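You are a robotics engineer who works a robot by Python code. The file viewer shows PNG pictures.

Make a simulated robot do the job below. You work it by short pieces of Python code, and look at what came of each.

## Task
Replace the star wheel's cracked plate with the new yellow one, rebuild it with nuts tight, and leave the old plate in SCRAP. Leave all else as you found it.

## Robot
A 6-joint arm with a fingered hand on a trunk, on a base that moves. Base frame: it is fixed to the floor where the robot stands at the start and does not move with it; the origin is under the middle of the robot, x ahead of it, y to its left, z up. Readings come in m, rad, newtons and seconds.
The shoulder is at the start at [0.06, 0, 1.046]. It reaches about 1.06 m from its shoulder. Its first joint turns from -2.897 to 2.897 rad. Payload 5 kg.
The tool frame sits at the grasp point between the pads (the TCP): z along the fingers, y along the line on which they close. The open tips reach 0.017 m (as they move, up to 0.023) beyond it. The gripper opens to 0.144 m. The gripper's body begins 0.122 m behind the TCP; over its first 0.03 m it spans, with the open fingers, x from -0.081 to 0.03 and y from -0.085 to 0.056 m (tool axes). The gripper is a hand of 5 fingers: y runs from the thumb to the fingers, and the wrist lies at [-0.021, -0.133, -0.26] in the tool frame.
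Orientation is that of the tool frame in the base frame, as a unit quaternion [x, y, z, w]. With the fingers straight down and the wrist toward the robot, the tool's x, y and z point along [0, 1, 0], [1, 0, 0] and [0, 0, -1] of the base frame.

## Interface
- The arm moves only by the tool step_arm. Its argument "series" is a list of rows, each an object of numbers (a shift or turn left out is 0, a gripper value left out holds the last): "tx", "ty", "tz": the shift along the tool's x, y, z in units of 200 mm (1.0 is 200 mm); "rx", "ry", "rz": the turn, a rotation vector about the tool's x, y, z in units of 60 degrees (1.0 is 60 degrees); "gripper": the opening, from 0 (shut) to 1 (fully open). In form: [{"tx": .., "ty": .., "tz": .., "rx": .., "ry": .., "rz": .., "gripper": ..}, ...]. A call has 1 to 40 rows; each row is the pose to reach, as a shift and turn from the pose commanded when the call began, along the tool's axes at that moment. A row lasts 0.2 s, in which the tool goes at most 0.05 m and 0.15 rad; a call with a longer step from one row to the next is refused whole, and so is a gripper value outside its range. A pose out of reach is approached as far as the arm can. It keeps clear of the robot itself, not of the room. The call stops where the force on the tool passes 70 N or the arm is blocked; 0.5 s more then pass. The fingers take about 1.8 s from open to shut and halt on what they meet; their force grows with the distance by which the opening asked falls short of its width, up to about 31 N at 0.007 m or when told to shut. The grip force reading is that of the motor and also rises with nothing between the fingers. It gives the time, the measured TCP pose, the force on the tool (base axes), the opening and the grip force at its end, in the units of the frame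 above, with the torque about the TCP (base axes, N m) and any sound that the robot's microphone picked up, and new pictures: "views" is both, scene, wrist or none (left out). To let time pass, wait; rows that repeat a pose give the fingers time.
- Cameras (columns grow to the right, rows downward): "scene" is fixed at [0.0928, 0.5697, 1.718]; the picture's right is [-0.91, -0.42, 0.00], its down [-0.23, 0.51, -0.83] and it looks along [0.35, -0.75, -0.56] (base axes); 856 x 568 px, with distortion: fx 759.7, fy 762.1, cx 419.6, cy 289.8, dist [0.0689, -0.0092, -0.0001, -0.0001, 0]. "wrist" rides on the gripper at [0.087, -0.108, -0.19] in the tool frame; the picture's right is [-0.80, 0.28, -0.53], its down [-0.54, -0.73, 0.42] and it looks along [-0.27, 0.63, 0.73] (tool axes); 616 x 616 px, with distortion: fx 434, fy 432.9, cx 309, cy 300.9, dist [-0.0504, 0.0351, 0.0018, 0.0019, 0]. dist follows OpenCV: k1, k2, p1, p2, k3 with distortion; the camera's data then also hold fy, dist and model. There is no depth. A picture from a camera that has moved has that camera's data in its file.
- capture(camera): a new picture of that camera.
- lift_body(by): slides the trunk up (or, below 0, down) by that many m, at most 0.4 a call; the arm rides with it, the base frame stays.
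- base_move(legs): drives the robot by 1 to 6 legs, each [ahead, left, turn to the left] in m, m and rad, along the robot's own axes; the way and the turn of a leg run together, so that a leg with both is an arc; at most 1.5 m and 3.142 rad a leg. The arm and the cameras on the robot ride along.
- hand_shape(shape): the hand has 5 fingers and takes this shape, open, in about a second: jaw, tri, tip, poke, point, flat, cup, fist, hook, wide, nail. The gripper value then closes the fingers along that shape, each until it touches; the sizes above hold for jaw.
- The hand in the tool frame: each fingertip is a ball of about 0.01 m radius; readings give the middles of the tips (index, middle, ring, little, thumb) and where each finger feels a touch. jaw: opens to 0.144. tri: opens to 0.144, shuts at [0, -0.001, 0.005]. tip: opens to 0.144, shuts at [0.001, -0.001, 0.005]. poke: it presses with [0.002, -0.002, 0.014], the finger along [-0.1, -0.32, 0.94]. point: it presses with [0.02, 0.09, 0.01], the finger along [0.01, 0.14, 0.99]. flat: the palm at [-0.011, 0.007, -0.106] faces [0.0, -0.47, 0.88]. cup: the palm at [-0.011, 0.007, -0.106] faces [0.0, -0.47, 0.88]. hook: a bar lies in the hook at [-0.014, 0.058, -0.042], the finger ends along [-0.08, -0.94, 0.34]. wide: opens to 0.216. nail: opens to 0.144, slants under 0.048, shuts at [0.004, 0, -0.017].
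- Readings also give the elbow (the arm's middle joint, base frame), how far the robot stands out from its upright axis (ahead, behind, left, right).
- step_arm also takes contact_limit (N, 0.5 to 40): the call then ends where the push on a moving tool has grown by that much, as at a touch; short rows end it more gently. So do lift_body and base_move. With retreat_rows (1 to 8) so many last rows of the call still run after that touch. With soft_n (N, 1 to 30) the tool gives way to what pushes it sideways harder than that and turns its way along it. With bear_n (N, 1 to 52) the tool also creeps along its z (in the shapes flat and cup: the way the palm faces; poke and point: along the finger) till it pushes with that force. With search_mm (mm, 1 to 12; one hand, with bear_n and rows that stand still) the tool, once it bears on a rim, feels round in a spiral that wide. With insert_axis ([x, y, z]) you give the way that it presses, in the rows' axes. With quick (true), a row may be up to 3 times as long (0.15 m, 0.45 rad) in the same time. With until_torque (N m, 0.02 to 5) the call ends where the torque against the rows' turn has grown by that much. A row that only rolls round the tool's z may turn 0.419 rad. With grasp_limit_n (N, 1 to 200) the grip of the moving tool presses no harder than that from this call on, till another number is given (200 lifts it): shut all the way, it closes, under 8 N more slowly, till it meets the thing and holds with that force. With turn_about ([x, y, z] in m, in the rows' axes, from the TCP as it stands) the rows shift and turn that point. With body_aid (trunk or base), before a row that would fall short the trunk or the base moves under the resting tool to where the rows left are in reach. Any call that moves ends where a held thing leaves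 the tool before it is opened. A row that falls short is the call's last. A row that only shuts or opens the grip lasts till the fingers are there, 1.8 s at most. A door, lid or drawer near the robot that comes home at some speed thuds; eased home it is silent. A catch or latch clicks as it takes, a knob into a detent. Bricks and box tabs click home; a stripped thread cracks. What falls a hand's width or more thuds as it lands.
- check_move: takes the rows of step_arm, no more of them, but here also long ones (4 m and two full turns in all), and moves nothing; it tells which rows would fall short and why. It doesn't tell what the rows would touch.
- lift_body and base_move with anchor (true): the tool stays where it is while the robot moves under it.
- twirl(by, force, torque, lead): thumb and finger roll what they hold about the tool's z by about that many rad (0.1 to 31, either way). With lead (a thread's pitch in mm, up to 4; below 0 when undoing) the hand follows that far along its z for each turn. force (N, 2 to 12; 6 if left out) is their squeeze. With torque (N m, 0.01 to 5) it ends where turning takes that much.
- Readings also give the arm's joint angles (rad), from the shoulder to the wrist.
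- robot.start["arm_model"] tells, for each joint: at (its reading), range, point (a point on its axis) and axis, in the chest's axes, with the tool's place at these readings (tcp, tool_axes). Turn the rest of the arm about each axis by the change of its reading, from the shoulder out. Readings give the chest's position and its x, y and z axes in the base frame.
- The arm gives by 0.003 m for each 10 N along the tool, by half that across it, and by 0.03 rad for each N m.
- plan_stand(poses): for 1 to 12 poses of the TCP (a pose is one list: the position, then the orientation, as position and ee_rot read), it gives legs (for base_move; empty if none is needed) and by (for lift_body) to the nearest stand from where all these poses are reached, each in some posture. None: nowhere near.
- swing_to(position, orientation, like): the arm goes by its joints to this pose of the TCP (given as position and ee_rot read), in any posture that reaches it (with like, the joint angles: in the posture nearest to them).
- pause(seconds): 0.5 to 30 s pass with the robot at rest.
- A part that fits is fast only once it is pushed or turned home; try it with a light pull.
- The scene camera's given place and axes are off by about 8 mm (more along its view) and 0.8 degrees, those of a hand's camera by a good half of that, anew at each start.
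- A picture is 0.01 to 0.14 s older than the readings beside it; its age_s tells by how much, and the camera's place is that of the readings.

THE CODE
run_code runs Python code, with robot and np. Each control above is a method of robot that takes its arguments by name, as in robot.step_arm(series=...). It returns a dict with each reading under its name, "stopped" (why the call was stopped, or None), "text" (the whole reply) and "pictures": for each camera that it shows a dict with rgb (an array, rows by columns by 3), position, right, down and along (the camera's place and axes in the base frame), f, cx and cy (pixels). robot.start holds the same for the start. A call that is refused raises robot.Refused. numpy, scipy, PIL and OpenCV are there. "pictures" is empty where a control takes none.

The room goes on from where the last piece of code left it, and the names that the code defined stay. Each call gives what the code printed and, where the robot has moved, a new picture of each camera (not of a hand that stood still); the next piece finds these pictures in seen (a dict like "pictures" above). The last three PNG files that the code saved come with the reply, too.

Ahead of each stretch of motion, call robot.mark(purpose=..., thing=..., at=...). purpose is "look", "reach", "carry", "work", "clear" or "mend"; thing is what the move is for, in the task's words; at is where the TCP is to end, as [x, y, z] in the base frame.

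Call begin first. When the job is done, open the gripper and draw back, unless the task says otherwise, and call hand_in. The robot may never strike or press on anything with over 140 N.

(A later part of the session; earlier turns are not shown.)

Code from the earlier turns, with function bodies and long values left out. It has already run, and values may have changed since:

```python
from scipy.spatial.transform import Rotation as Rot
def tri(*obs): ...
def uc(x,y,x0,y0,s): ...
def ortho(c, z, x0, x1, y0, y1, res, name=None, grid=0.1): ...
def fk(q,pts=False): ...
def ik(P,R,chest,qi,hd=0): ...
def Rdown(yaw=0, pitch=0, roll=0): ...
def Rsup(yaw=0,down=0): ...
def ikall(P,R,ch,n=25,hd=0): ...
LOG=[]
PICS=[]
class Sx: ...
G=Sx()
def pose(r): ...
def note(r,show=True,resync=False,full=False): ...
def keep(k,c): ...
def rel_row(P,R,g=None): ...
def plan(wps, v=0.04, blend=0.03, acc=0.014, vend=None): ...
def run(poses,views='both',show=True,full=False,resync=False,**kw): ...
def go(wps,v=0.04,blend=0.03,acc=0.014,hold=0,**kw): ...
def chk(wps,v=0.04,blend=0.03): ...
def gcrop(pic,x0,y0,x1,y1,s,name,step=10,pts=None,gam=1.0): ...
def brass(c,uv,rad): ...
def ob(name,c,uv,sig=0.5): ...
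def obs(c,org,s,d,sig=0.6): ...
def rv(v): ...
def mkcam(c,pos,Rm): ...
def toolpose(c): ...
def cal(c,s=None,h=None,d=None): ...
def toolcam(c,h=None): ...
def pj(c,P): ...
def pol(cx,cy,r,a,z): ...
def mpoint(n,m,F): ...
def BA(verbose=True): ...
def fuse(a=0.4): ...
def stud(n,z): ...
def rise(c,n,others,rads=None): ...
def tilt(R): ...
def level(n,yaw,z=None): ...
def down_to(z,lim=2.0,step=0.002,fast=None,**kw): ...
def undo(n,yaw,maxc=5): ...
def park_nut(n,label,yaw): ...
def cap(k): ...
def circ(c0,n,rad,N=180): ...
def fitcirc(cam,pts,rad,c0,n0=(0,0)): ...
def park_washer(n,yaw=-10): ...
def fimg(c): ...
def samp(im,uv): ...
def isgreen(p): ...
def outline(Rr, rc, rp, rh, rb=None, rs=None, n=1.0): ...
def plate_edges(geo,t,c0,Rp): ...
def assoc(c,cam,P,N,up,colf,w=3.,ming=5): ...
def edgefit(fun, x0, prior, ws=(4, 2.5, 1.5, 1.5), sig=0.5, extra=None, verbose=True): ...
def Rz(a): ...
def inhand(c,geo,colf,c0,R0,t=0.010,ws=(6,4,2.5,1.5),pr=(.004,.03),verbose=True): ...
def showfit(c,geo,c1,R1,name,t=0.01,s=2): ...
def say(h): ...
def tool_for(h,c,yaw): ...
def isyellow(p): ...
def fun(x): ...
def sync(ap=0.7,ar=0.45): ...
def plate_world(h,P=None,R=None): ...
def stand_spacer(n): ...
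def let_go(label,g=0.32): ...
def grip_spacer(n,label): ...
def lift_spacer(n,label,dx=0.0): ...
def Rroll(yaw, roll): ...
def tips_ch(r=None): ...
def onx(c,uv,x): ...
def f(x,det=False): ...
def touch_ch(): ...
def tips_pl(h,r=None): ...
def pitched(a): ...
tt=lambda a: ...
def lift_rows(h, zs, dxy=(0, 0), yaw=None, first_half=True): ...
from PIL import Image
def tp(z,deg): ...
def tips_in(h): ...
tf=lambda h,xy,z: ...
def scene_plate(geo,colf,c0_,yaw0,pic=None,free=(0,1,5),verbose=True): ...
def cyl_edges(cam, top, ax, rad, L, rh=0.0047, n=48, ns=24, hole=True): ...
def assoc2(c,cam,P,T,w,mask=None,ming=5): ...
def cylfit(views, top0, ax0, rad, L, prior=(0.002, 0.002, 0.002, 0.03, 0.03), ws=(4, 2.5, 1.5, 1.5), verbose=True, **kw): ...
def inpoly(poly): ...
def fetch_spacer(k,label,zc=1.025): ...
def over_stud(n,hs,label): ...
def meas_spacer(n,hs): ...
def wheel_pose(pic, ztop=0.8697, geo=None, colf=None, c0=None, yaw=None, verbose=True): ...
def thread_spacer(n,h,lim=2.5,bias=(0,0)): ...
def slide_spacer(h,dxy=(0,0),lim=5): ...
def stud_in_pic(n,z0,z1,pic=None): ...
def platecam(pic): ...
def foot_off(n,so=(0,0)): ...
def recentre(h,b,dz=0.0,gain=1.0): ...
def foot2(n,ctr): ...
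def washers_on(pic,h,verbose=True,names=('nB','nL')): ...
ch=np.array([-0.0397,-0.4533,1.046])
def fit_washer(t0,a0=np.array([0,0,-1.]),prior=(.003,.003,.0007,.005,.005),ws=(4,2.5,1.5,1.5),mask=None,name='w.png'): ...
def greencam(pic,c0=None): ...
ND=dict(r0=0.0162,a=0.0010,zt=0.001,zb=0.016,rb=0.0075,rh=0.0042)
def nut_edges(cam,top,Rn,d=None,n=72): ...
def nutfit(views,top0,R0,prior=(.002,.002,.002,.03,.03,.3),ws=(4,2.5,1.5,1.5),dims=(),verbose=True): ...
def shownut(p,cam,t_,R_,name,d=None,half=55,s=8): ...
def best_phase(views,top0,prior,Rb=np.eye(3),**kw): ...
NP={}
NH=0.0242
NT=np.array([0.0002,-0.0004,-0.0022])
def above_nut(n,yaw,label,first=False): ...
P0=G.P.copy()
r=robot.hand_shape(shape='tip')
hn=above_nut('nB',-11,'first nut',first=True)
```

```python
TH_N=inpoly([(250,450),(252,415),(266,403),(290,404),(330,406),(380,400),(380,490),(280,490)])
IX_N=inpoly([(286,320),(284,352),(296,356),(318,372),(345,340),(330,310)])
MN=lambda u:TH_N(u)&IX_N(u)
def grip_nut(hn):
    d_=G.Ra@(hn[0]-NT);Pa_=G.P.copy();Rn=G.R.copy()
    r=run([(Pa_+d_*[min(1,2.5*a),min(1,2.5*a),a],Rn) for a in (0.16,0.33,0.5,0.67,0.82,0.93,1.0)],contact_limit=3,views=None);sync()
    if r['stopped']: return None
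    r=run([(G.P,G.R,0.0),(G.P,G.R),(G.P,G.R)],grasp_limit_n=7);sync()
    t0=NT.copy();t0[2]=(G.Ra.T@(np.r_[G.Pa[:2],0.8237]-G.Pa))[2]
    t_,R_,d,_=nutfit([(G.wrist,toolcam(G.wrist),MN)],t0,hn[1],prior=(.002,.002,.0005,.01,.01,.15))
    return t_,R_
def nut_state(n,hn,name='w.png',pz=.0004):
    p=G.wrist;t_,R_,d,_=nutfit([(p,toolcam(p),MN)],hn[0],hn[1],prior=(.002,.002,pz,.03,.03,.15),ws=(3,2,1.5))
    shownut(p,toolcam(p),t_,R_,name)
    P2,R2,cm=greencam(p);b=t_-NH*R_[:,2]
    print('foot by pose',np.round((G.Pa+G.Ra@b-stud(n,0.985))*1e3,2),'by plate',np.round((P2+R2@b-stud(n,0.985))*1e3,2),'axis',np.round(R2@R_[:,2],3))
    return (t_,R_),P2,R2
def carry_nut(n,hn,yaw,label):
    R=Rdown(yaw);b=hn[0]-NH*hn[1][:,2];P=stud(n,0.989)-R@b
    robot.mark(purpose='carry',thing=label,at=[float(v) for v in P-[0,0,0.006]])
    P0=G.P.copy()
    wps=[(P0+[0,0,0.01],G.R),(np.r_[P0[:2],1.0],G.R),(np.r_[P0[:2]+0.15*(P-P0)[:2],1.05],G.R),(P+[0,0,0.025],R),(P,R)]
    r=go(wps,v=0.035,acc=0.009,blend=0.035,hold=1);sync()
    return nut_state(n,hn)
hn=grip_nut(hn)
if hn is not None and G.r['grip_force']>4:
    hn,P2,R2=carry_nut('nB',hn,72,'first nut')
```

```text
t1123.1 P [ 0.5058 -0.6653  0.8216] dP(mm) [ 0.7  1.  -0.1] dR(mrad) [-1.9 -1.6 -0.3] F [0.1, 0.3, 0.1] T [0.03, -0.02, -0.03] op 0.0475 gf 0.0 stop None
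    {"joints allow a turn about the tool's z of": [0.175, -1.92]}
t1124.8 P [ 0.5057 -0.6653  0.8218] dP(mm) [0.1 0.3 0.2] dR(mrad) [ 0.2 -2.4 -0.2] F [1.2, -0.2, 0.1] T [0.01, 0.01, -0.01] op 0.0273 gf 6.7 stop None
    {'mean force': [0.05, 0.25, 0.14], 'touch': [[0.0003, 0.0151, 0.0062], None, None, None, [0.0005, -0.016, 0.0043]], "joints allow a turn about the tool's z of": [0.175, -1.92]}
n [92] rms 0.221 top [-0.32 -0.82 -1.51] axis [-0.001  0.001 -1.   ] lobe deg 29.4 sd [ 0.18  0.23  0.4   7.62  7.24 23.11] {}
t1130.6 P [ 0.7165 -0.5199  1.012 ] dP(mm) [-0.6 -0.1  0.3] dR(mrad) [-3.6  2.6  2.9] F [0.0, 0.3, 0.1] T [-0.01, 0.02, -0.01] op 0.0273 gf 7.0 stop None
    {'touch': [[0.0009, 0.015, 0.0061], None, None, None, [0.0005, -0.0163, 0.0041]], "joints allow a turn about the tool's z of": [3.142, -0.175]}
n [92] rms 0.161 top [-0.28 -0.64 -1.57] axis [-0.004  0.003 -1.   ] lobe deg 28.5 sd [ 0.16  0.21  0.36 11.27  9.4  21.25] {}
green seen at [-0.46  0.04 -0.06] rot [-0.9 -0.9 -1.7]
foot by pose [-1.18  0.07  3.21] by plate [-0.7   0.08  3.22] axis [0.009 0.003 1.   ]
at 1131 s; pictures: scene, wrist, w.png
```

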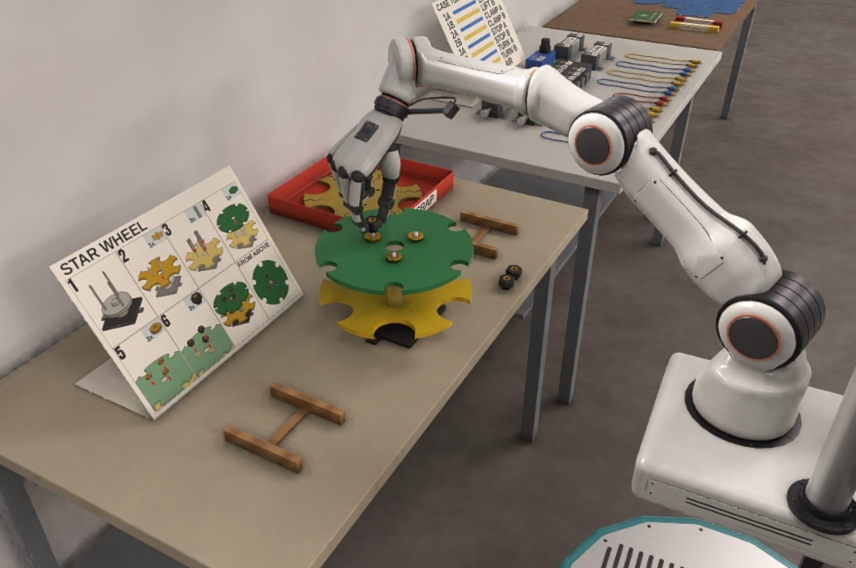

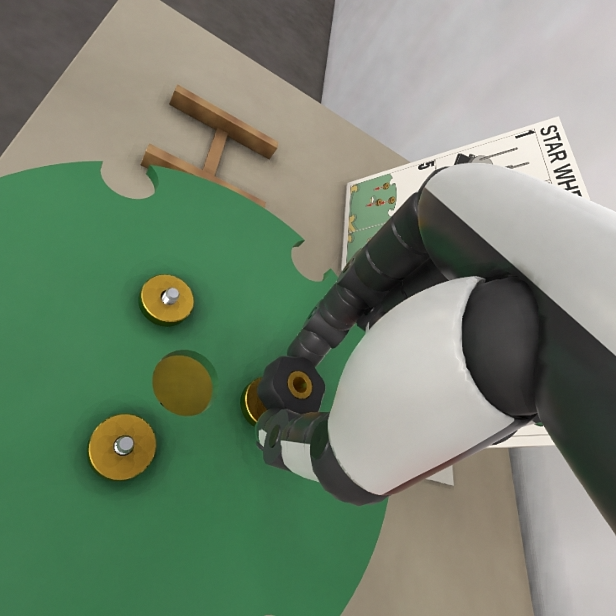

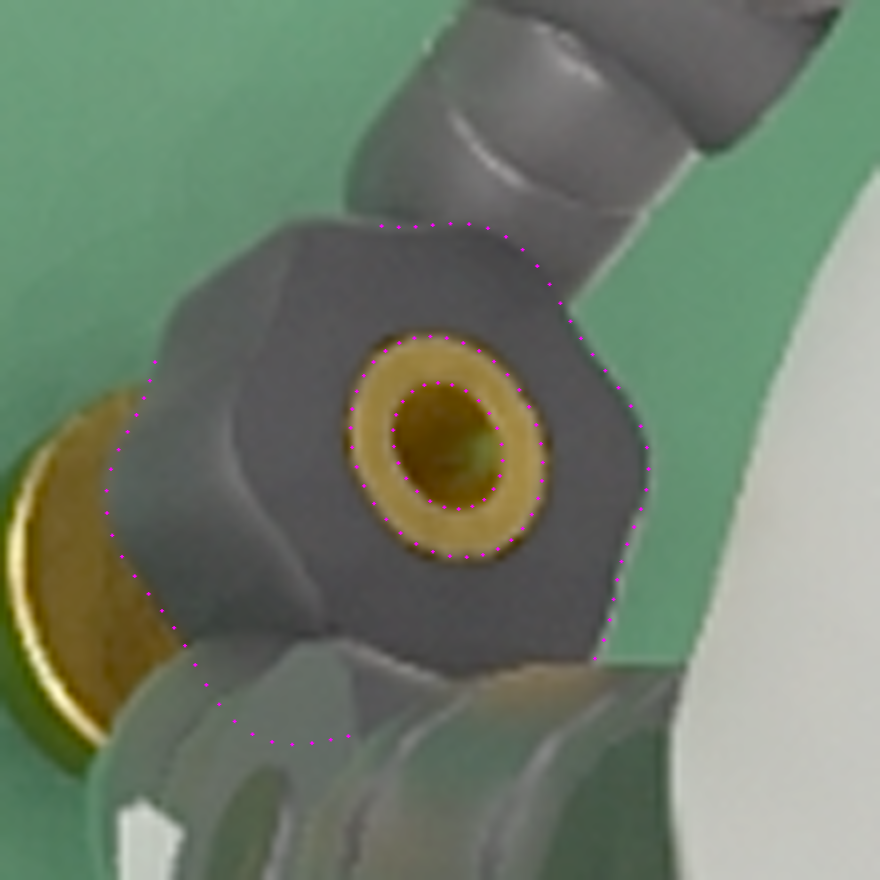

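```python
def seat_on_tip(n,hn,P2,R2):
    b=hn[0]-NH*hn[1][:,2];o=0.65*(P2+R2@b)+0.35*(G.Pa+G.Ra@b)-stud(n,0.985)
    P_=G.P-np.r_[o[:2],0];R_=G.R.copy()
    zs=[o[2]-0.0005]+list(np.arange(min(o[2]-0.002,0.0015),-0.0062,-0.001))
    r=run([(P_+[0,0,z-o[2]],R_) for z in zs],contact_limit=2.5);sync()
    return nut_state(n,hn)
hn,P2,R2=seat_on_tip('nB',hn,P2,R2)
```

```text
t1133.0 P [ 0.718  -0.52    1.0044] dP(mm) [0. 0. 0.] dR(mrad) [0. 0. 0.] F [-0.2, 0.4, 0.7] T [0.03, -0.04, 0.02] op 0.0273 gf 6.7 stop stopped in row 9: the force on the tool changed by as much as was asked; the commanded pose now lies on the row's line, as far along as the tool got
    {'touch': [[0.0006, 0.0144, 0.006], None, None, None, [-0.0002, -0.0173, 0.0044]], "joints allow a turn about the tool's z of": [3.142, -0.175], 'stopped in row 9': "the force on the tool changed by as much as was asked; the commanded pose now lies on the row's line, as far along as the tool got"}
n [90] rms 0.200 top [-0.01 -1.09 -1.71] axis [-0.005 -0.027 -1.   ] lobe deg 28.7 sd [ 0.16  0.21  0.35 11.7   9.62 22.19] {}
green seen at [-0.01 -0.37 -0.34] rot [-1.6 -2.2 -0.8]
foot by pose [ 0.62  0.31 -3.43] by plate [ 0.65  0.7  -3.2 ] axis [ 0.    -0.028  1.   ]
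at 1133 s; pictures: scene, wrist, w.png
```

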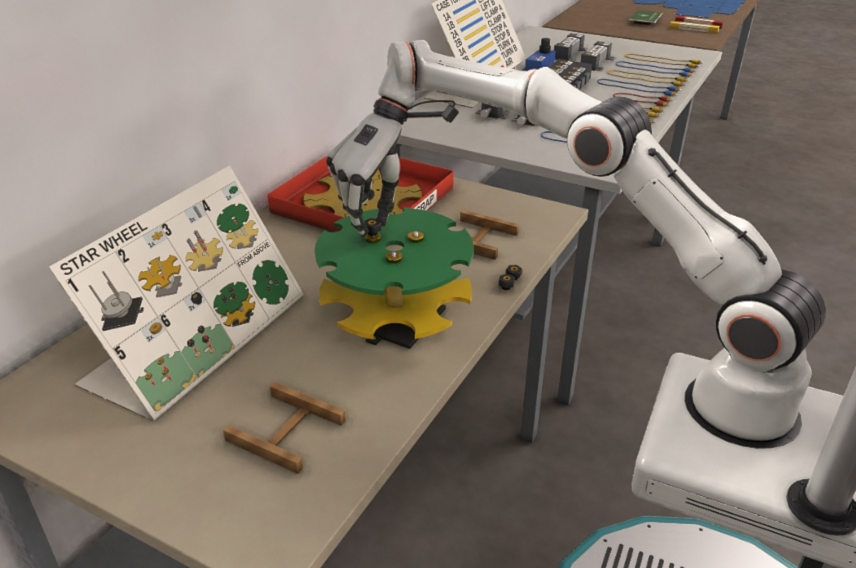

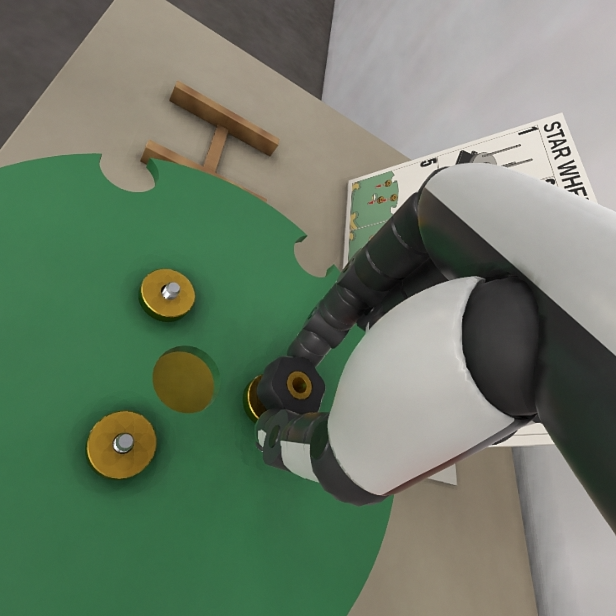

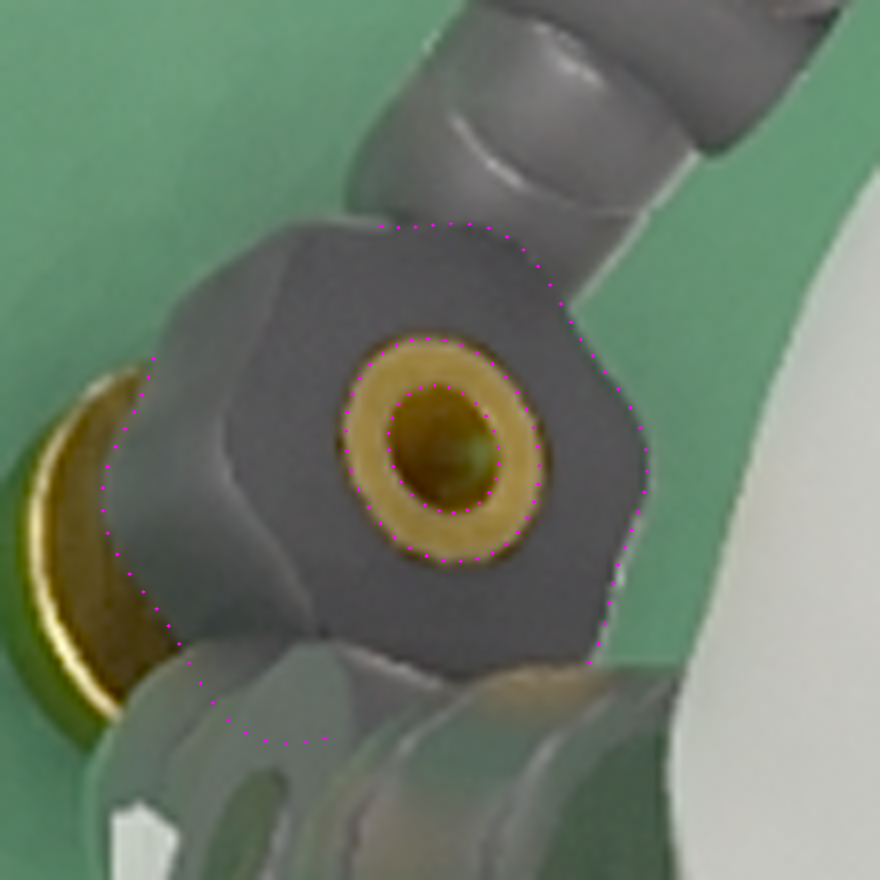

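```python
def yaw_of(R): return np.degrees(np.arctan2(R[1,1],R[0,1]))
NAX=np.array([0.0,-0.0007,0.0])
def ease(total,vmax,acc):
    n=1
    while True:
        sp=np.array([min(vmax,acc*(i+.6),acc*(n-1-i+.5)) for i in range(n)])
        if sp.sum()>=abs(total): break
        n+=1
    return np.cumsum(sp)/sp.sum()
def turn_rows(deg,dz,vmax=0.11,acc=0.04,ax_xy=None,level=True):
    # about the vertical through the nut's axis; deg<0 is clockwise from above
    c0=G.P+G.R@NAX;y0=yaw_of(G.R);c1=c0.copy()
    if ax_xy is not None: c1[:2]=ax_xy
    tl=Rot.from_matrix(G.R@Rdown(y0).T).as_rotvec();out=[]
    for a in ease(np.radians(deg),vmax,acc):
        b=min(1,4*a);R=rv(tl*(1-b if level else 1))@Rdown(y0+deg*a);c=c0+(c1-c0)*b+[0,0,dz*a];out.append((c-R@NAX,R))
    return out
robot.mark(purpose='work',thing='first nut',at=[float(v) for v in stud('nB',1.0)])
r=run(turn_rows(-90,-0.0003,ax_xy=stud('nB',0)[:2]),bear_n=3,resync=False,views='both')
G.P[2]=r['position'][2]-0.0008
G.Pa,G.Ra=toolpose(G.wrist);hn,P2,R2=nut_state('nB',hn,pz=0.001)
```

```text
t1136.8 P [ 0.7184 -0.52    1.0034] dP(mm) [ 0.6  0.9 -0.3] dR(mrad) [ 4.  -2.1 -3.9] F [-1.0, 0.5, 3.9] T [0.0, -0.01, 0.01] op 0.0265 gf 7.1 stop None
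    {'touch': [[0.0002, 0.0146, 0.0059], None, None, None, [0.0, -0.0162, 0.0041]], "joints allow a turn about the tool's z of": [1.571, -1.745]}
n [91] rms 0.191 top [-0.39 -0.98 -2.31] axis [-0.005 -0.024 -1.   ] lobe deg 26.8 sd [ 0.28  0.37  0.64 12.14  9.82 20.47] {}
green seen at [-0.29  0.46  0.28] rot [-1.1 -0.5 -0.9]
foot by pose [ 0.83  0.17 -2.98] by plate [ 1.13 -0.25 -3.29] axis [-0.027 -0.002  1.   ]
at 1137 s; pictures: scene, wrist, w.png
```

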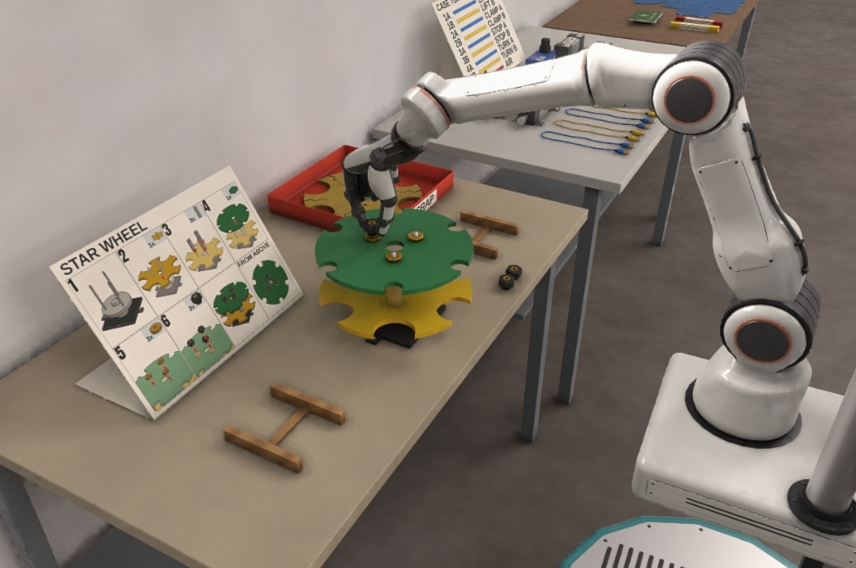

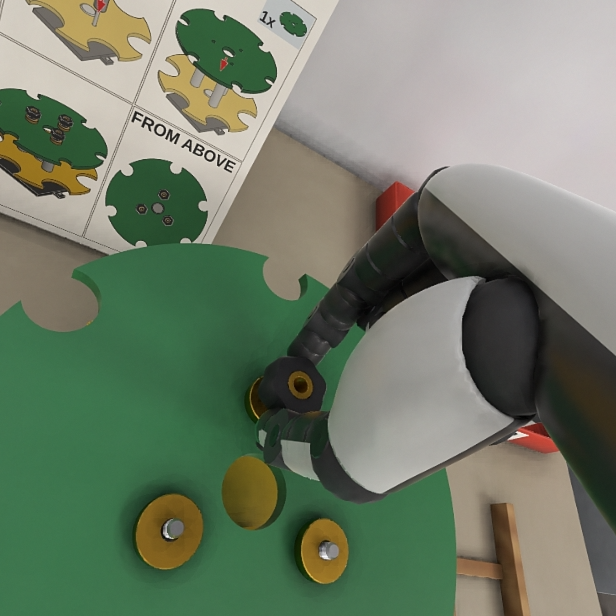

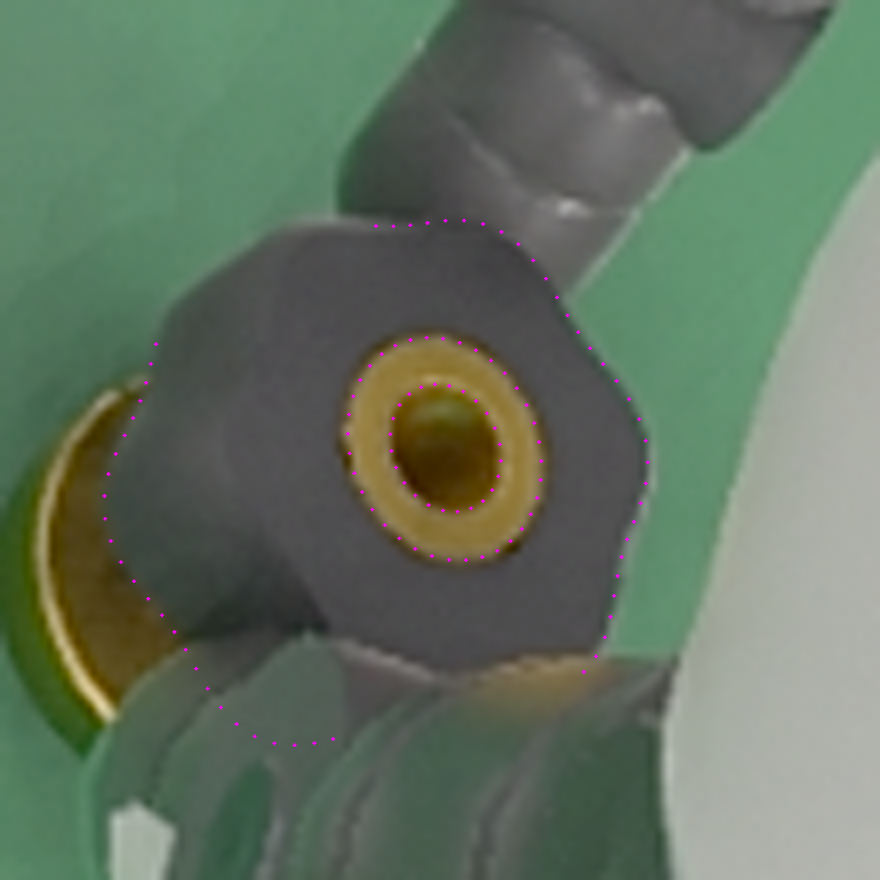

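```python
r=run(turn_rows(-90,-0.0003,ax_xy=stud('nB',0)[:2]-[0.0004,0]),bear_n=3,views='both')
G.P[2]=r['position'][2]-0.0008
G.Pa,G.Ra=toolpose(G.wrist);hn,P2,R2=nut_state('nB',hn,pz=0.001)
P_=G.P+[0,0,0.0028];r=run([(P_,G.R)]*3,views='both')
G.Pa,G.Ra=toolpose(G.wrist);hn2,P2,R2=nut_state('nB',hn,pz=0.001)
```

```text
t1140.5 P [ 0.7169 -0.5206  1.003 ] dP(mm) [0.4 0.8 0.7] dR(mrad) [-2.6 -3.6  6.6] F [-0.3, 0.1, 2.8] T [-0.01, 0.0, -0.01] op 0.0265 gf 7.4 stop None
    {'touch': [[0.0001, 0.0153, 0.0061], None, None, None, [0.0011, -0.0164, 0.0042]], "joints allow a turn about the tool's z of": [0.0, -3.316]}
n [89] rms 0.168 top [-0.04 -1.21 -2.75] axis [-0.001 -0.028 -1.   ] lobe deg 26.7 sd [ 0.25  0.33  0.57 12.2   9.28 19.25] {}
green seen at [-0.07  0.58  0.09] rot [ 0.4  2.5 -0.9]
foot by pose [ 0.13 -0.34 -3.51] by plate [ 0.18 -0.87 -3.47] axis [0.001 0.03  1.   ]
t1141.1 P [ 0.7162 -0.5212  1.0028] dP(mm) [-0.3  0.2 -2.2] dR(mrad) [ 0.3  2.  -3.3] F [1.2, -1.9, -2.1] T [0.0, 0.0, 0.04] op 0.0265 gf 7.2 stop None
    {'mean force': [0.59, -1.49, -1.31], 'touch': [[0.0, 0.0149, 0.0061], None, None, None, [0.0013, -0.016, 0.0032]], "joints allow a turn about the tool's z of": [0.0, -3.316]}
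n [91] rms 0.219 top [ 0.56 -1.25 -2.55] axis [-0.003 -0.018 -1.   ] lobe deg 27.4 sd [ 0.25  0.33  0.57 11.69  9.55 20.47] {}
green seen at [-0.49  0.43  0.3 ] rot [ 0.6  2.1 -2.1]
foot by pose [-0.14 -0.09 -2.92] by plate [ 0.33 -0.41 -3.12] axis [0.003 0.018 1.   ]
at 1141 s; pictures: scene, wrist, w.png
```

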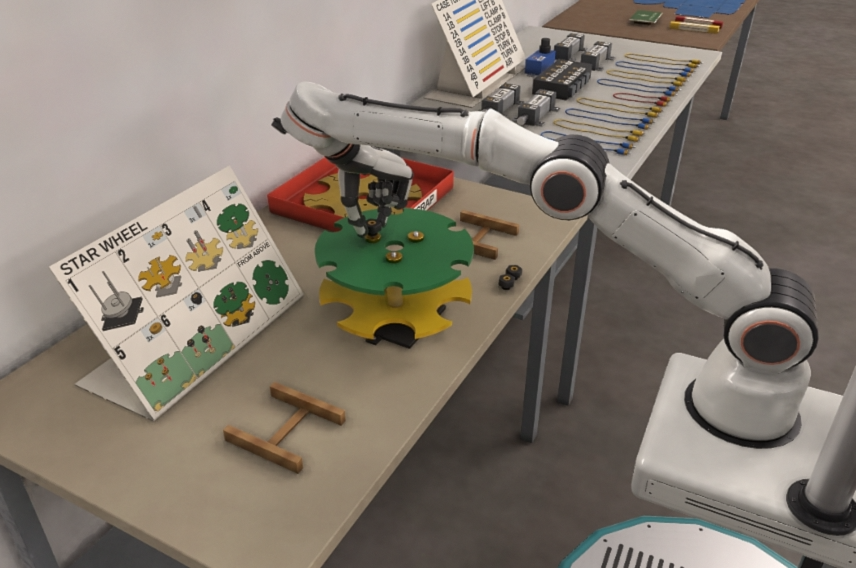

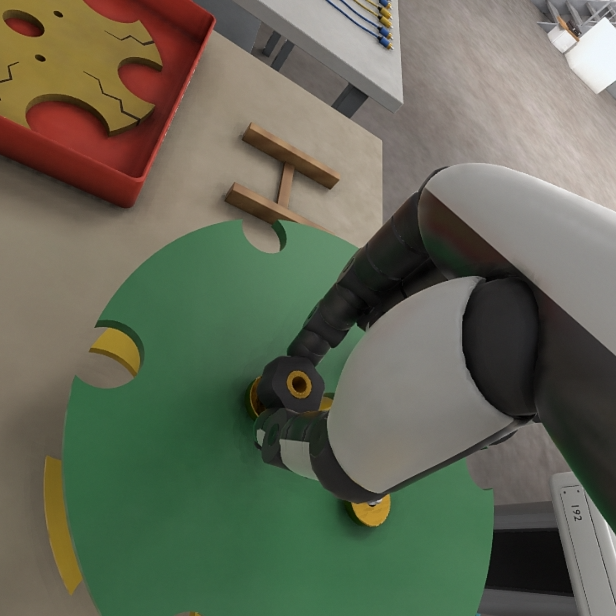

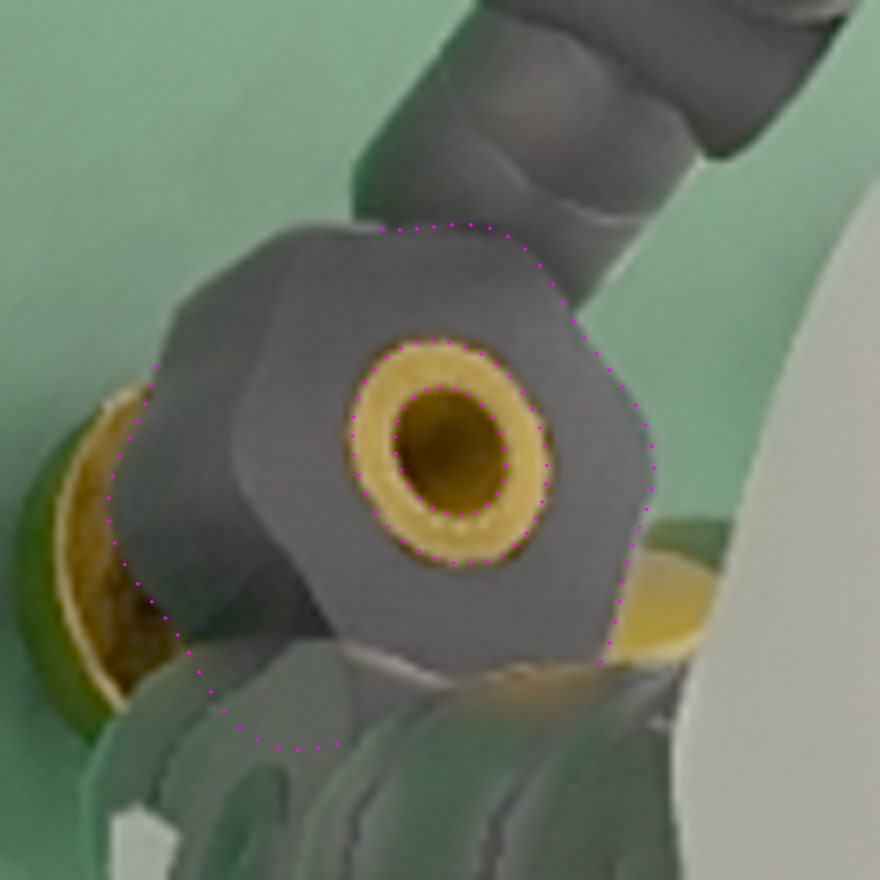

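```python
def nut_on_stud(n,zguess,lobe,pic=None,name=None,verbose=True):
    p=G.wrist if pic is None else pic
    import io,contextlib
    with contextlib.redirect_stdout(io.StringIO()): P2,R2,cm=greencam(p)
    top=stud(n,zguess)+np.r_[GOFF,0]
    t_,R_,d,rms=nutfit([(p,cm,MN if G.g<0.2 else TH_O)],top,Rz(np.radians(lobe)),prior=(.0001,.0001,.002,.001,.001,.15),ws=(3,2,1.5),verbose=False)
    lb=np.degrees(np.arctan2(R_[1,0],R_[0,0]))%60
    if verbose: print('   nut top z %.4f lobe %.1f rms %.2f TCP off'%(t_[2],lb,rms),np.round((P2+R2@NAX-t_)*1e3,1))
    if name: shownut(p,cm,t_,R_,name)
    return t_[2],lb,P2+R2@NAX-t_
GOFF=np.array([0.0003,-0.0002])
TH_O=inpoly([(240,470),(245,430),(266,422),(300,425),(330,422),(380,400),(380,490),(280,490)])
def swing_back(n,y1,ztop,views='both'):
    y0=yaw_of(G.R);P_,R_=G.P.copy(),G.R.copy()
    ps=[(P_,R_,0.34)]
    ps+=[(P_,R_@Rz(-np.radians(y1-y0)*a)) for a in ease(np.radians(y1-y0),0.26,0.09)]
    R=Rdown(y1);Pe=stud(n,ztop-0.0022)-R@NAX
    ps+=[(Pe,R)]
    r=run(ps,views=views,show=False);return r
def stroke(n,deg=-180,lim=0.12,grip=7,dxy=(0,0),**kw):
    r=run([(G.P,G.R,0.0),(G.P,G.R)],grasp_limit_n=grip,views=None,show=False)
    r=run(turn_rows(deg,deg/360*0.00125,vmax=0.12,ax_xy=stud(n,0)[:2]+dxy),until_torque=lim,show=False,**kw)
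    print('t%.1f'%r['clock'],'yaw %.1f'%yaw_of(pose(r)[1]),'z',r['position'][2],'F',r['ft_force'],'T',r['wrist_torque'],'op',r['opening'],'gf',r['grip_force'],r['stopped'],{k:v for k,v in r.items() if 'sound' in k or 'heard' in k})
    return r
zt=1.0057;Y0=72
for k in range(2):
    r=swing_back('nB',Y0,zt)
    if r['stopped']: print(r['stopped']);break
    zm,lb,off=nut_on_stud('nB',zt,Y0+2,name='w.png')
    if np.linalg.norm(off[:2])>0.003: break
    r=stroke('nB');zt-=0.000625
    if r['stopped']: break
```

```text
nut top z 1.0060 lobe 14.0 rms 0.24 TCP off [-0.7 -0.2 -3.2]
t1154.0 yaw -107.9 z 1.0013 F [1.6, -5.0, 0.8] T [0.02, 0.01, 0.0] op 0.0228 gf 7.0 None {}
   nut top z 1.0054 lobe 17.5 rms 0.23 TCP off [-1.6 -0.1 -3.2]
t1168.0 yaw -108.3 z 1.0019 F [4.7, -3.0, 0.6] T [-0.02, -0.09, 0.0] op 0.0234 gf 7.0 None {}
at 1168 s; pictures: scene, wrist, w.png
```

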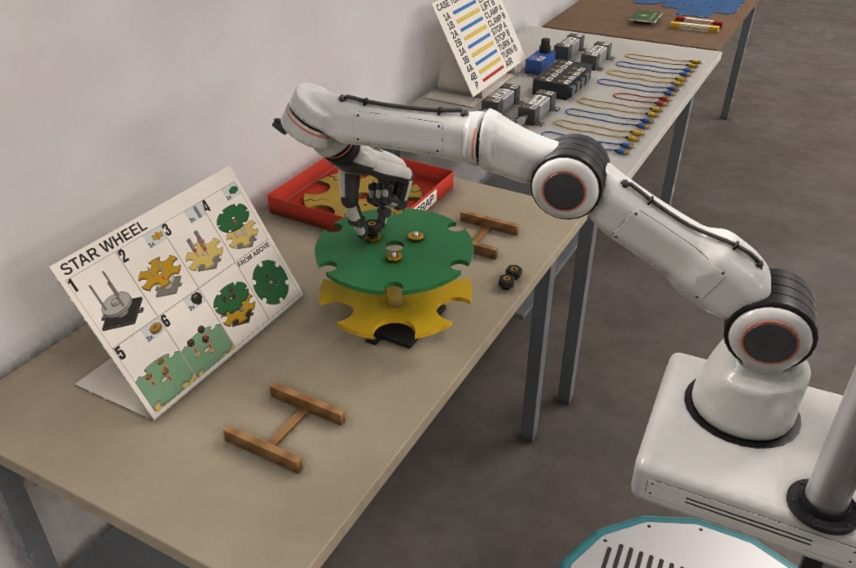

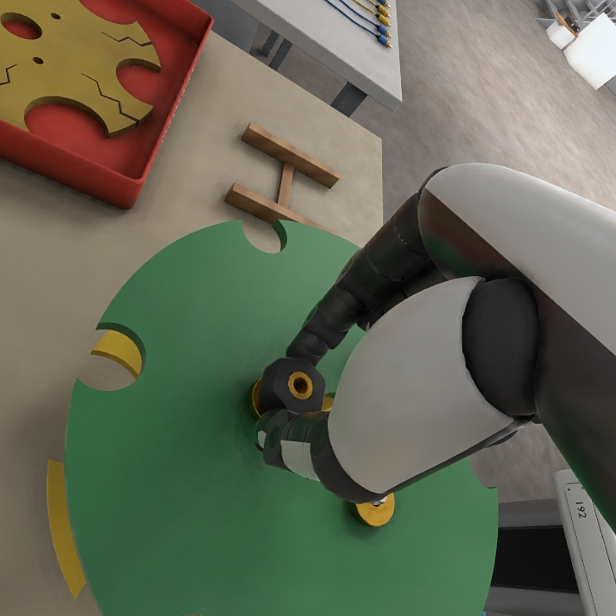

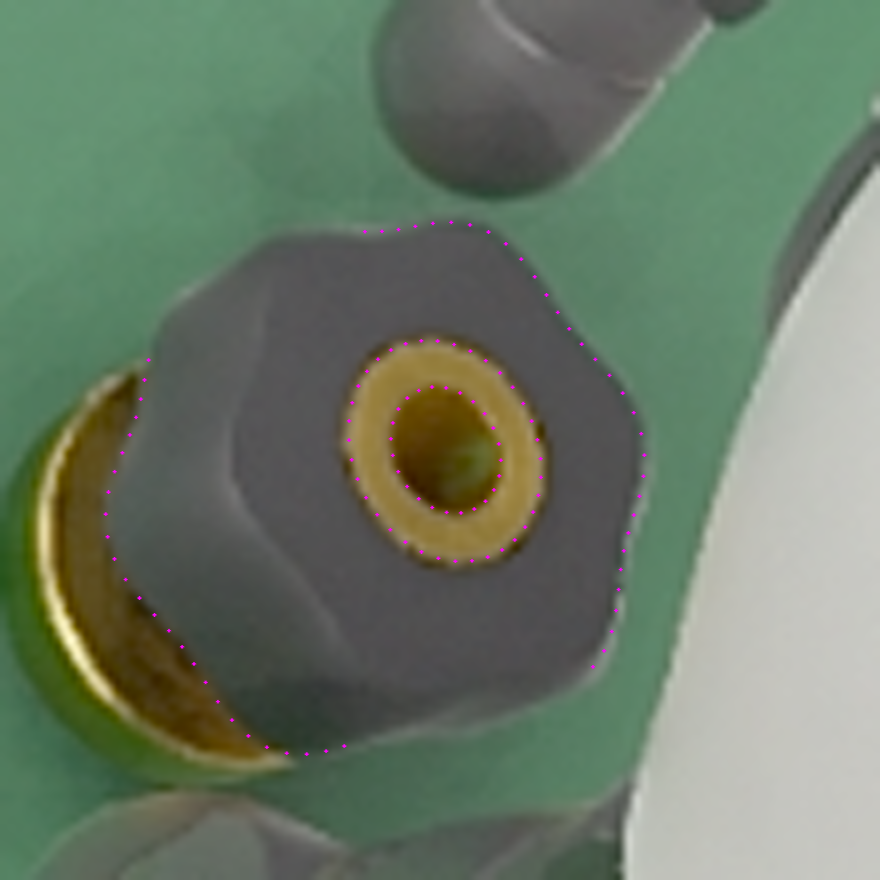

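```python
def run_down(n,zt,Y0,lo,hi,maxn=8,lim=0.12,dxy=(0,0)):
    for k in range(maxn):
        r=swing_back(n,Y0,zt)
        if r['stopped']: print(r['stopped']);return zt,Y0
        zm,lb,off=nut_on_stud(n,zt,Y0+2,name='w.png')
        if np.linalg.norm(off[:2])>0.0035 or abs(zm-zt)>0.0015: print('unexpected');return zt,Y0
        zt=0.5*(zt+zm)
        cur=G.P+G.R@NAX-stud(n,zt-0.0022)
        G.P=G.P+0.6*((off+[0,0,0.0022])-cur)
        ph=(lb-Y0+30)%60-30
        y=float(np.clip(Y0+ph,lo,hi));R=Rdown(y)
        run([(stud(n,zt-0.0022)-R@NAX,R)],views=None,show=False) if abs(ph)>8 else None
        r=stroke(n,lim=lim,dxy=dxy,views='both')
        if r['stopped']: return zt,Y0
        zt-=0.000625;Y0=float(np.clip(yaw_of(G.R)+180+max(0,min(ph,3)),lo,hi))
    return zt,Y0
zt,Y0=run_down('nB',1.0048,76,66,78,maxn=6,dxy=(0.0003,-0.0004))
```

```text
nut top z 1.0047 lobe 17.6 rms 0.25 TCP off [-1.1 -0.1 -2.6]
t1182.4 yaw -104.0 z 1.0012 F [2.2, 1.8, 0.8] T [-0.02, -0.02, 0.03] op 0.0264 gf 7.3 None {}
   nut top z 1.0043 lobe 21.2 rms 0.20 TCP off [-0.6  0.5 -2.2]
t1195.9 yaw -102.4 z 0.9994 F [1.9, -0.1, 0.5] T [0.0, 0.03, 0.02] op 0.0263 gf 6.7 None {}
   nut top z 1.0036 lobe 22.7 rms 0.22 TCP off [ 0.  -0.4 -2.8]
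t1208.9 yaw -102.4 z 1.001 F [-2.8, -0.6, -0.1] T [0.04, -0.02, 0.04] op 0.025 gf 7.6 None {}
   nut top z 1.0030 lobe 24.4 rms 0.22 TCP off [ 0.1 -0.8 -2.3]
t1221.8 yaw -101.9 z 1.0007 F [-0.6, 1.1, -1.1] T [0.03, 0.03, 0.04] op 0.0262 gf 6.7 None {}
   nut top z 1.0024 lobe 25.0 rms 0.23 TCP off [-0.5  1.  -2.1]
t1234.7 yaw -101.9 z 0.9999 F [-1.5, -1.4, 0.0] T [-0.01, -0.01, 0.06] op 0.0253 gf 7.2 None {}
   nut top z 1.0018 lobe 24.1 rms 0.22 TCP off [ 0.4  0.2 -2.9]
t1245.7 yaw -18.6 z 0.9993 F [-0.7, -0.9, 0.1] T [0.0, 0.0, 0.22] op 0.0281 gf 6.9 stopped in row 17: the torque grew by the amount asked; the commanded pose is now the measured one {}
at 1246 s; pictures: scene, wrist, w.png
```

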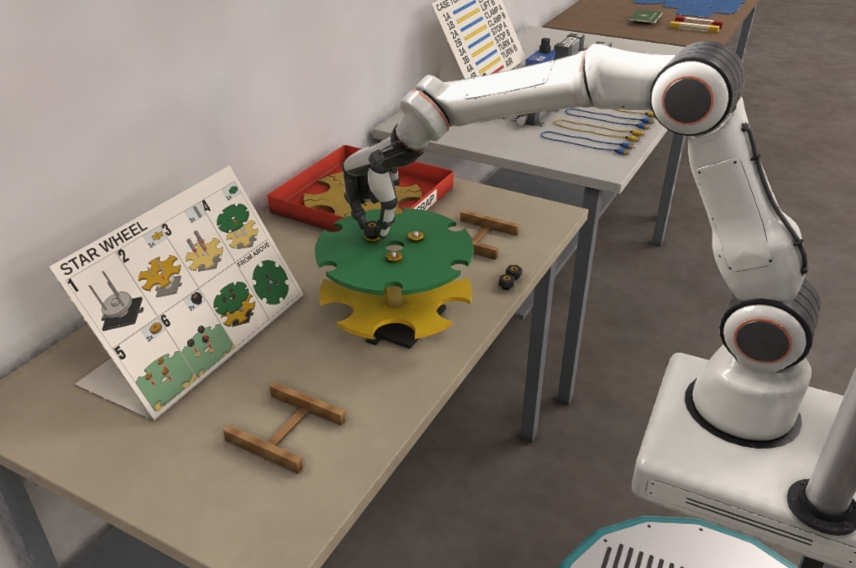

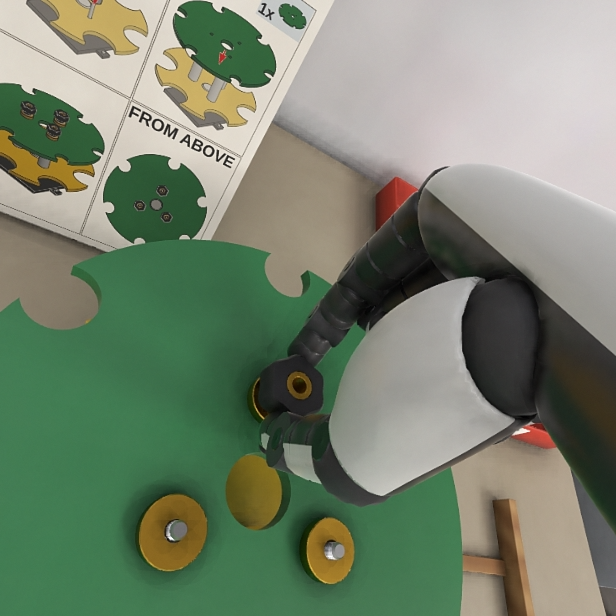

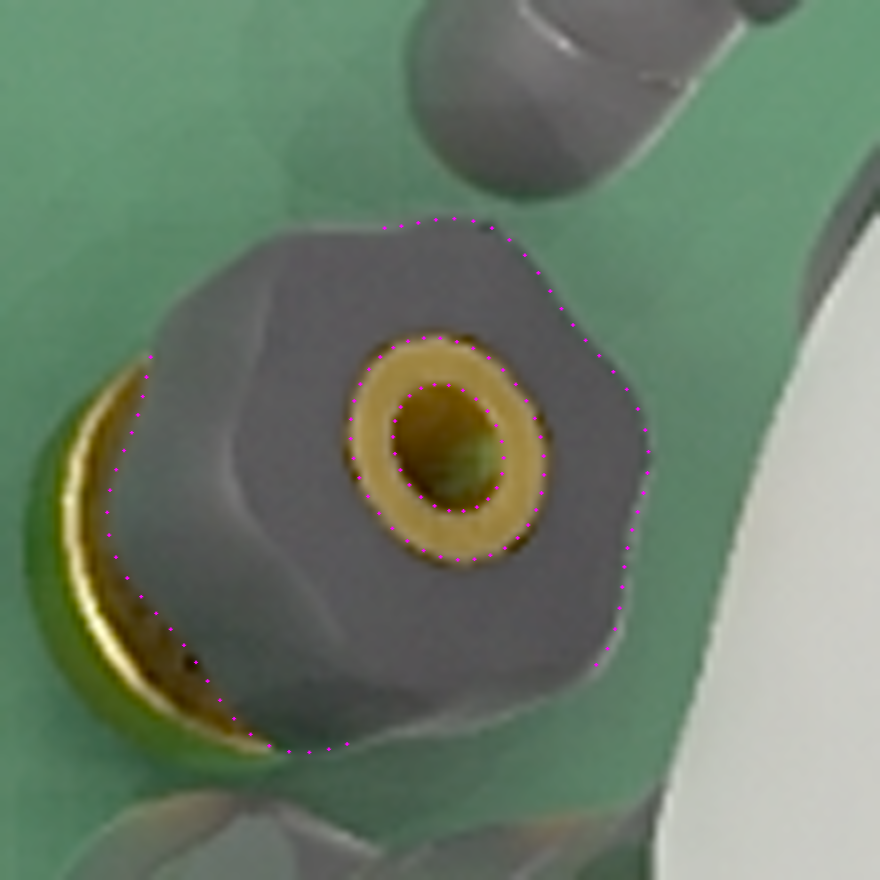

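```python
G.Pa,G.Ra=toolpose(G.wrist)
ims=[]
for lb0 in (0,20,40): nut_on_stud('nB',1.0016,lb0,name='t.png');ims.append(np.array(Image.open('t.png'))[::2,::2])
Image.fromarray(np.hstack(ims)).save('t.png')
print(G.r['touch'],G.r['fingertips'][0],G.r['fingertips'][4])
g_=G.g;G.g=0.34
for i,n in((10,'nR'),(10,'nB'),(10,'nL'),(21,'nL'),(28,'nB')):
    print('as found',i,n,end='');nut_on_stud(n,1.002,56,pic=PICS[i])
G.g=g_
```

```text
nut top z 1.0007 lobe 0.3 rms 0.22 TCP off [ 0.6 -0.2 -1.9]
   nut top z 1.0007 lobe 6.9 rms 0.29 TCP off [ 0.6 -0.1 -1.8]
   nut top z 1.0007 lobe 49.0 rms 0.30 TCP off [ 0.6 -0.1 -1.8]
[[-0.0021, 0.0161, 0.0048], None, None, None, [0.0013, -0.0184, 0.0039]] [0.0018, 0.0226, 0.0047] [-0.0015, -0.0266, 0.0046]
as found 10 nR   nut top z 1.0011 lobe 55.9 rms 0.20 TCP off [-0.7 -0.3 27. ]
as found 10 nB   nut top z 1.0010 lobe 56.1 rms 0.28 TCP off [-75.5 -36.9  27.1]
as found 10 nL   nut top z 1.0008 lobe 55.5 rms 0.30 TCP off [ -6.4 -83.4  27.3]
as found 21 nL   nut top z 1.0012 lobe 56.5 rms 0.19 TCP off [-2.8  0.6 26.1]
as found 28 nB   nut top z 1.0010 lobe 56.7 rms 0.21 TCP off [-1.1  0.3 25.9]
at 1246 s; pictures: t.png
```

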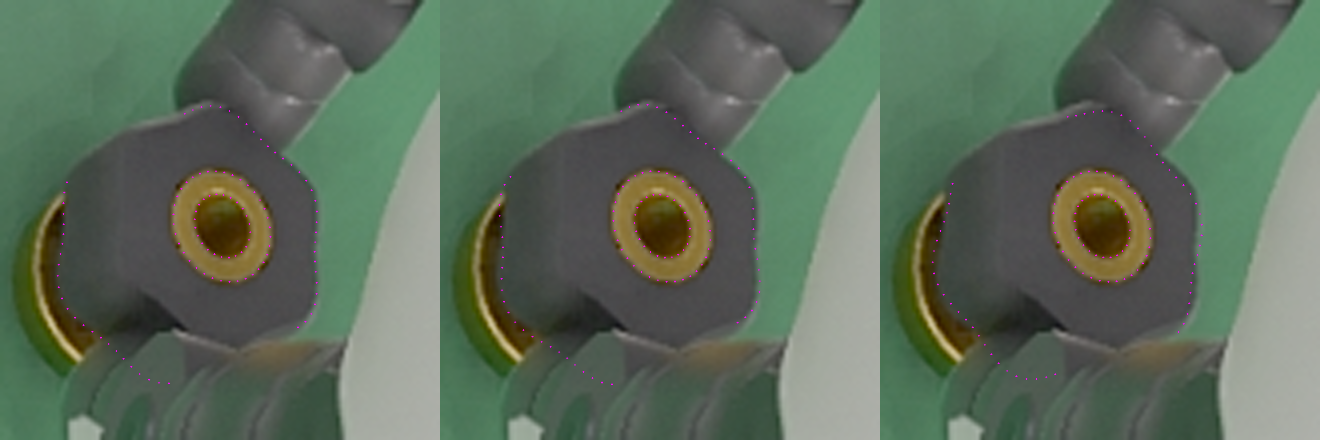

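```python
def report(n,lb):
    G.Pa,G.Ra=toolpose(G.wrist);r=G.r
    print('t%.1f'%r['clock'],'yaw %.1f'%yaw_of(G.Ra),'F',r['ft_force'],'T',r['wrist_torque'],'op',r['opening'],'gf',r['grip_force'],r['stopped'],r.get('touch'),[k for k in r if 'sound' in k or 'mic' in k or 'hear' in k])
    return nut_on_stud(n,1.001,lb,name='w.png')[1]
r=run([(G.P,G.R,0.0)]*5,grasp_limit_n=20,show=False);lb=report('nB',0)
t0_=r['wrist_torque'][2]
if t0_<0.42:
    r=run(turn_rows(-30,-0.0001,vmax=0.025,acc=0.025,level=False),until_torque=max(0.05,0.45-t0_),show=False);lb=report('nB',lb-2)
```

```text
t1246.8 yaw -18.3 F [-2.0, 0.9, -0.6] T [-0.02, 0.0, 0.28] op 0.0266 gf 20.0 None [[-0.0025, 0.0158, 0.0049], None, None, None, [-0.0001, -0.0163, 0.0044]] []
   nut top z 1.0007 lobe 59.3 rms 0.21 TCP off [ 0.4  0.1 -2. ]
t1251.8 yaw -37.2 F [-2.6, -2.1, 0.7] T [0.0, -0.01, 0.37] op 0.0269 gf 19.9 stopped in row 15: the torque grew by the amount asked; the commanded pose is now the measured one [[-0.0008, 0.0158, 0.0047], None, None, None, [0.0022, -0.018, 0.0043]] []
   nut top z 1.0007 lobe 46.6 rms 0.27 TCP off [ 0.1 -0.6 -2.1]
at 1252 s; pictures: scene, wrist, w.png
```

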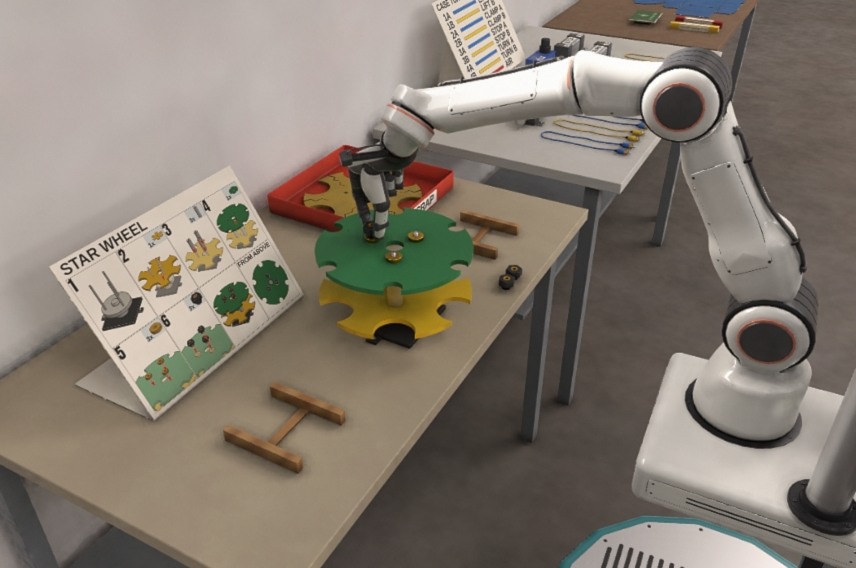

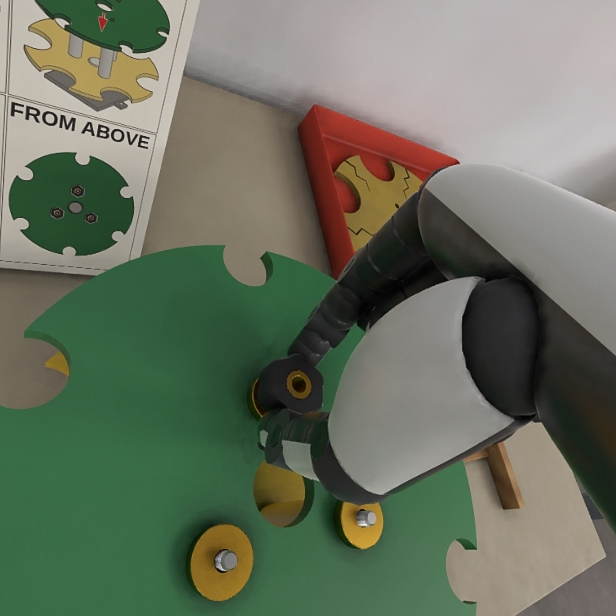

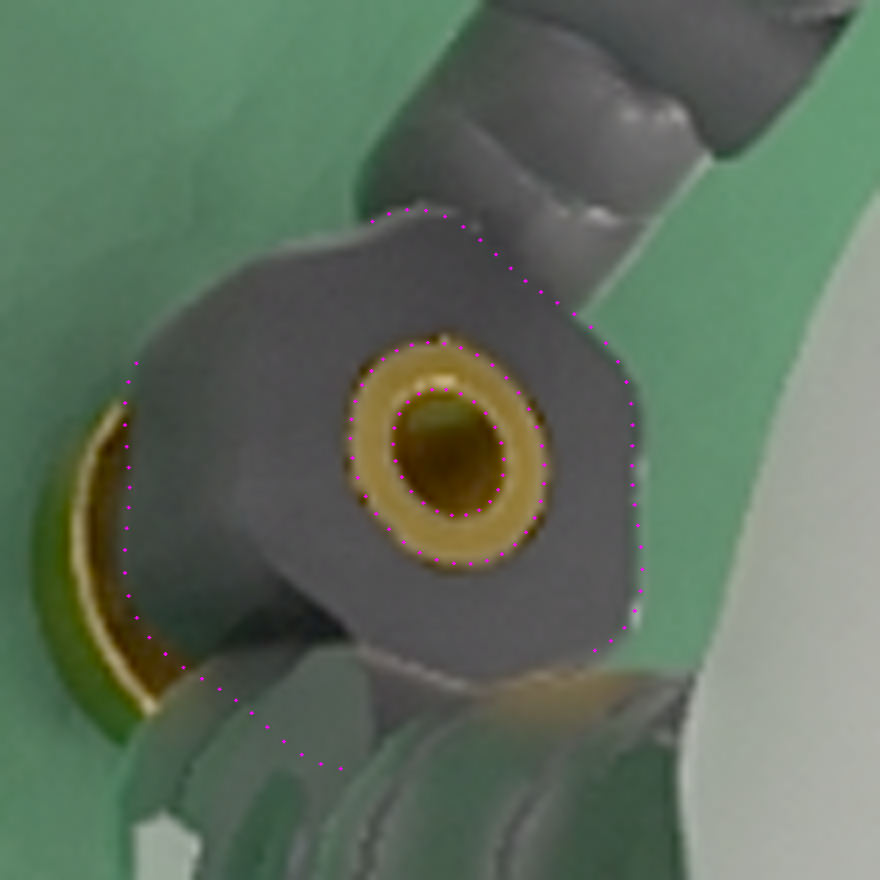

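```python
r=run(turn_rows(-16,0,vmax=0.025,acc=0.025,level=False),until_torque=0.14,grasp_limit_n=26,show=False);lb=report('nB',lb-3)
print(r['text'][-400:])
```

```text
t1254.2 yaw -43.2 F [-2.0, -0.6, -0.1] T [-0.01, 0.0, 0.49] op 0.0264 gf 26.2 stopped in row 6: the torque grew by the amount asked; the commanded pose is now the measured one [[-0.0016, 0.0164, 0.0053], None, None, None, [0.002, -0.0171, 0.0042]] []
   nut top z 1.0008 lobe 36.6 rms 0.22 TCP off [-0.1 -0.5 -2.2]
n about the tool's z of: [1.222, -2.269]
trunk travel left (down, up): [-0.455, 0.135]
robot x, y, heading: [-0.0429, -0.456, -0.007]
stands out: [0.819, 0.319, 0.319, 0.319]
chest position: [-0.0386, -0.4537, 1.0448]
chest axes: [[1.0, -0.0048, -0.0011], [0.0048, 1.0, -0.0003], [0.0011, 0.0003, 1.0]]
stopped in row 6: the torque grew by the amount asked; the commanded pose is now the measured one
at 1254 s; pictures: scene, wrist, w.png
```

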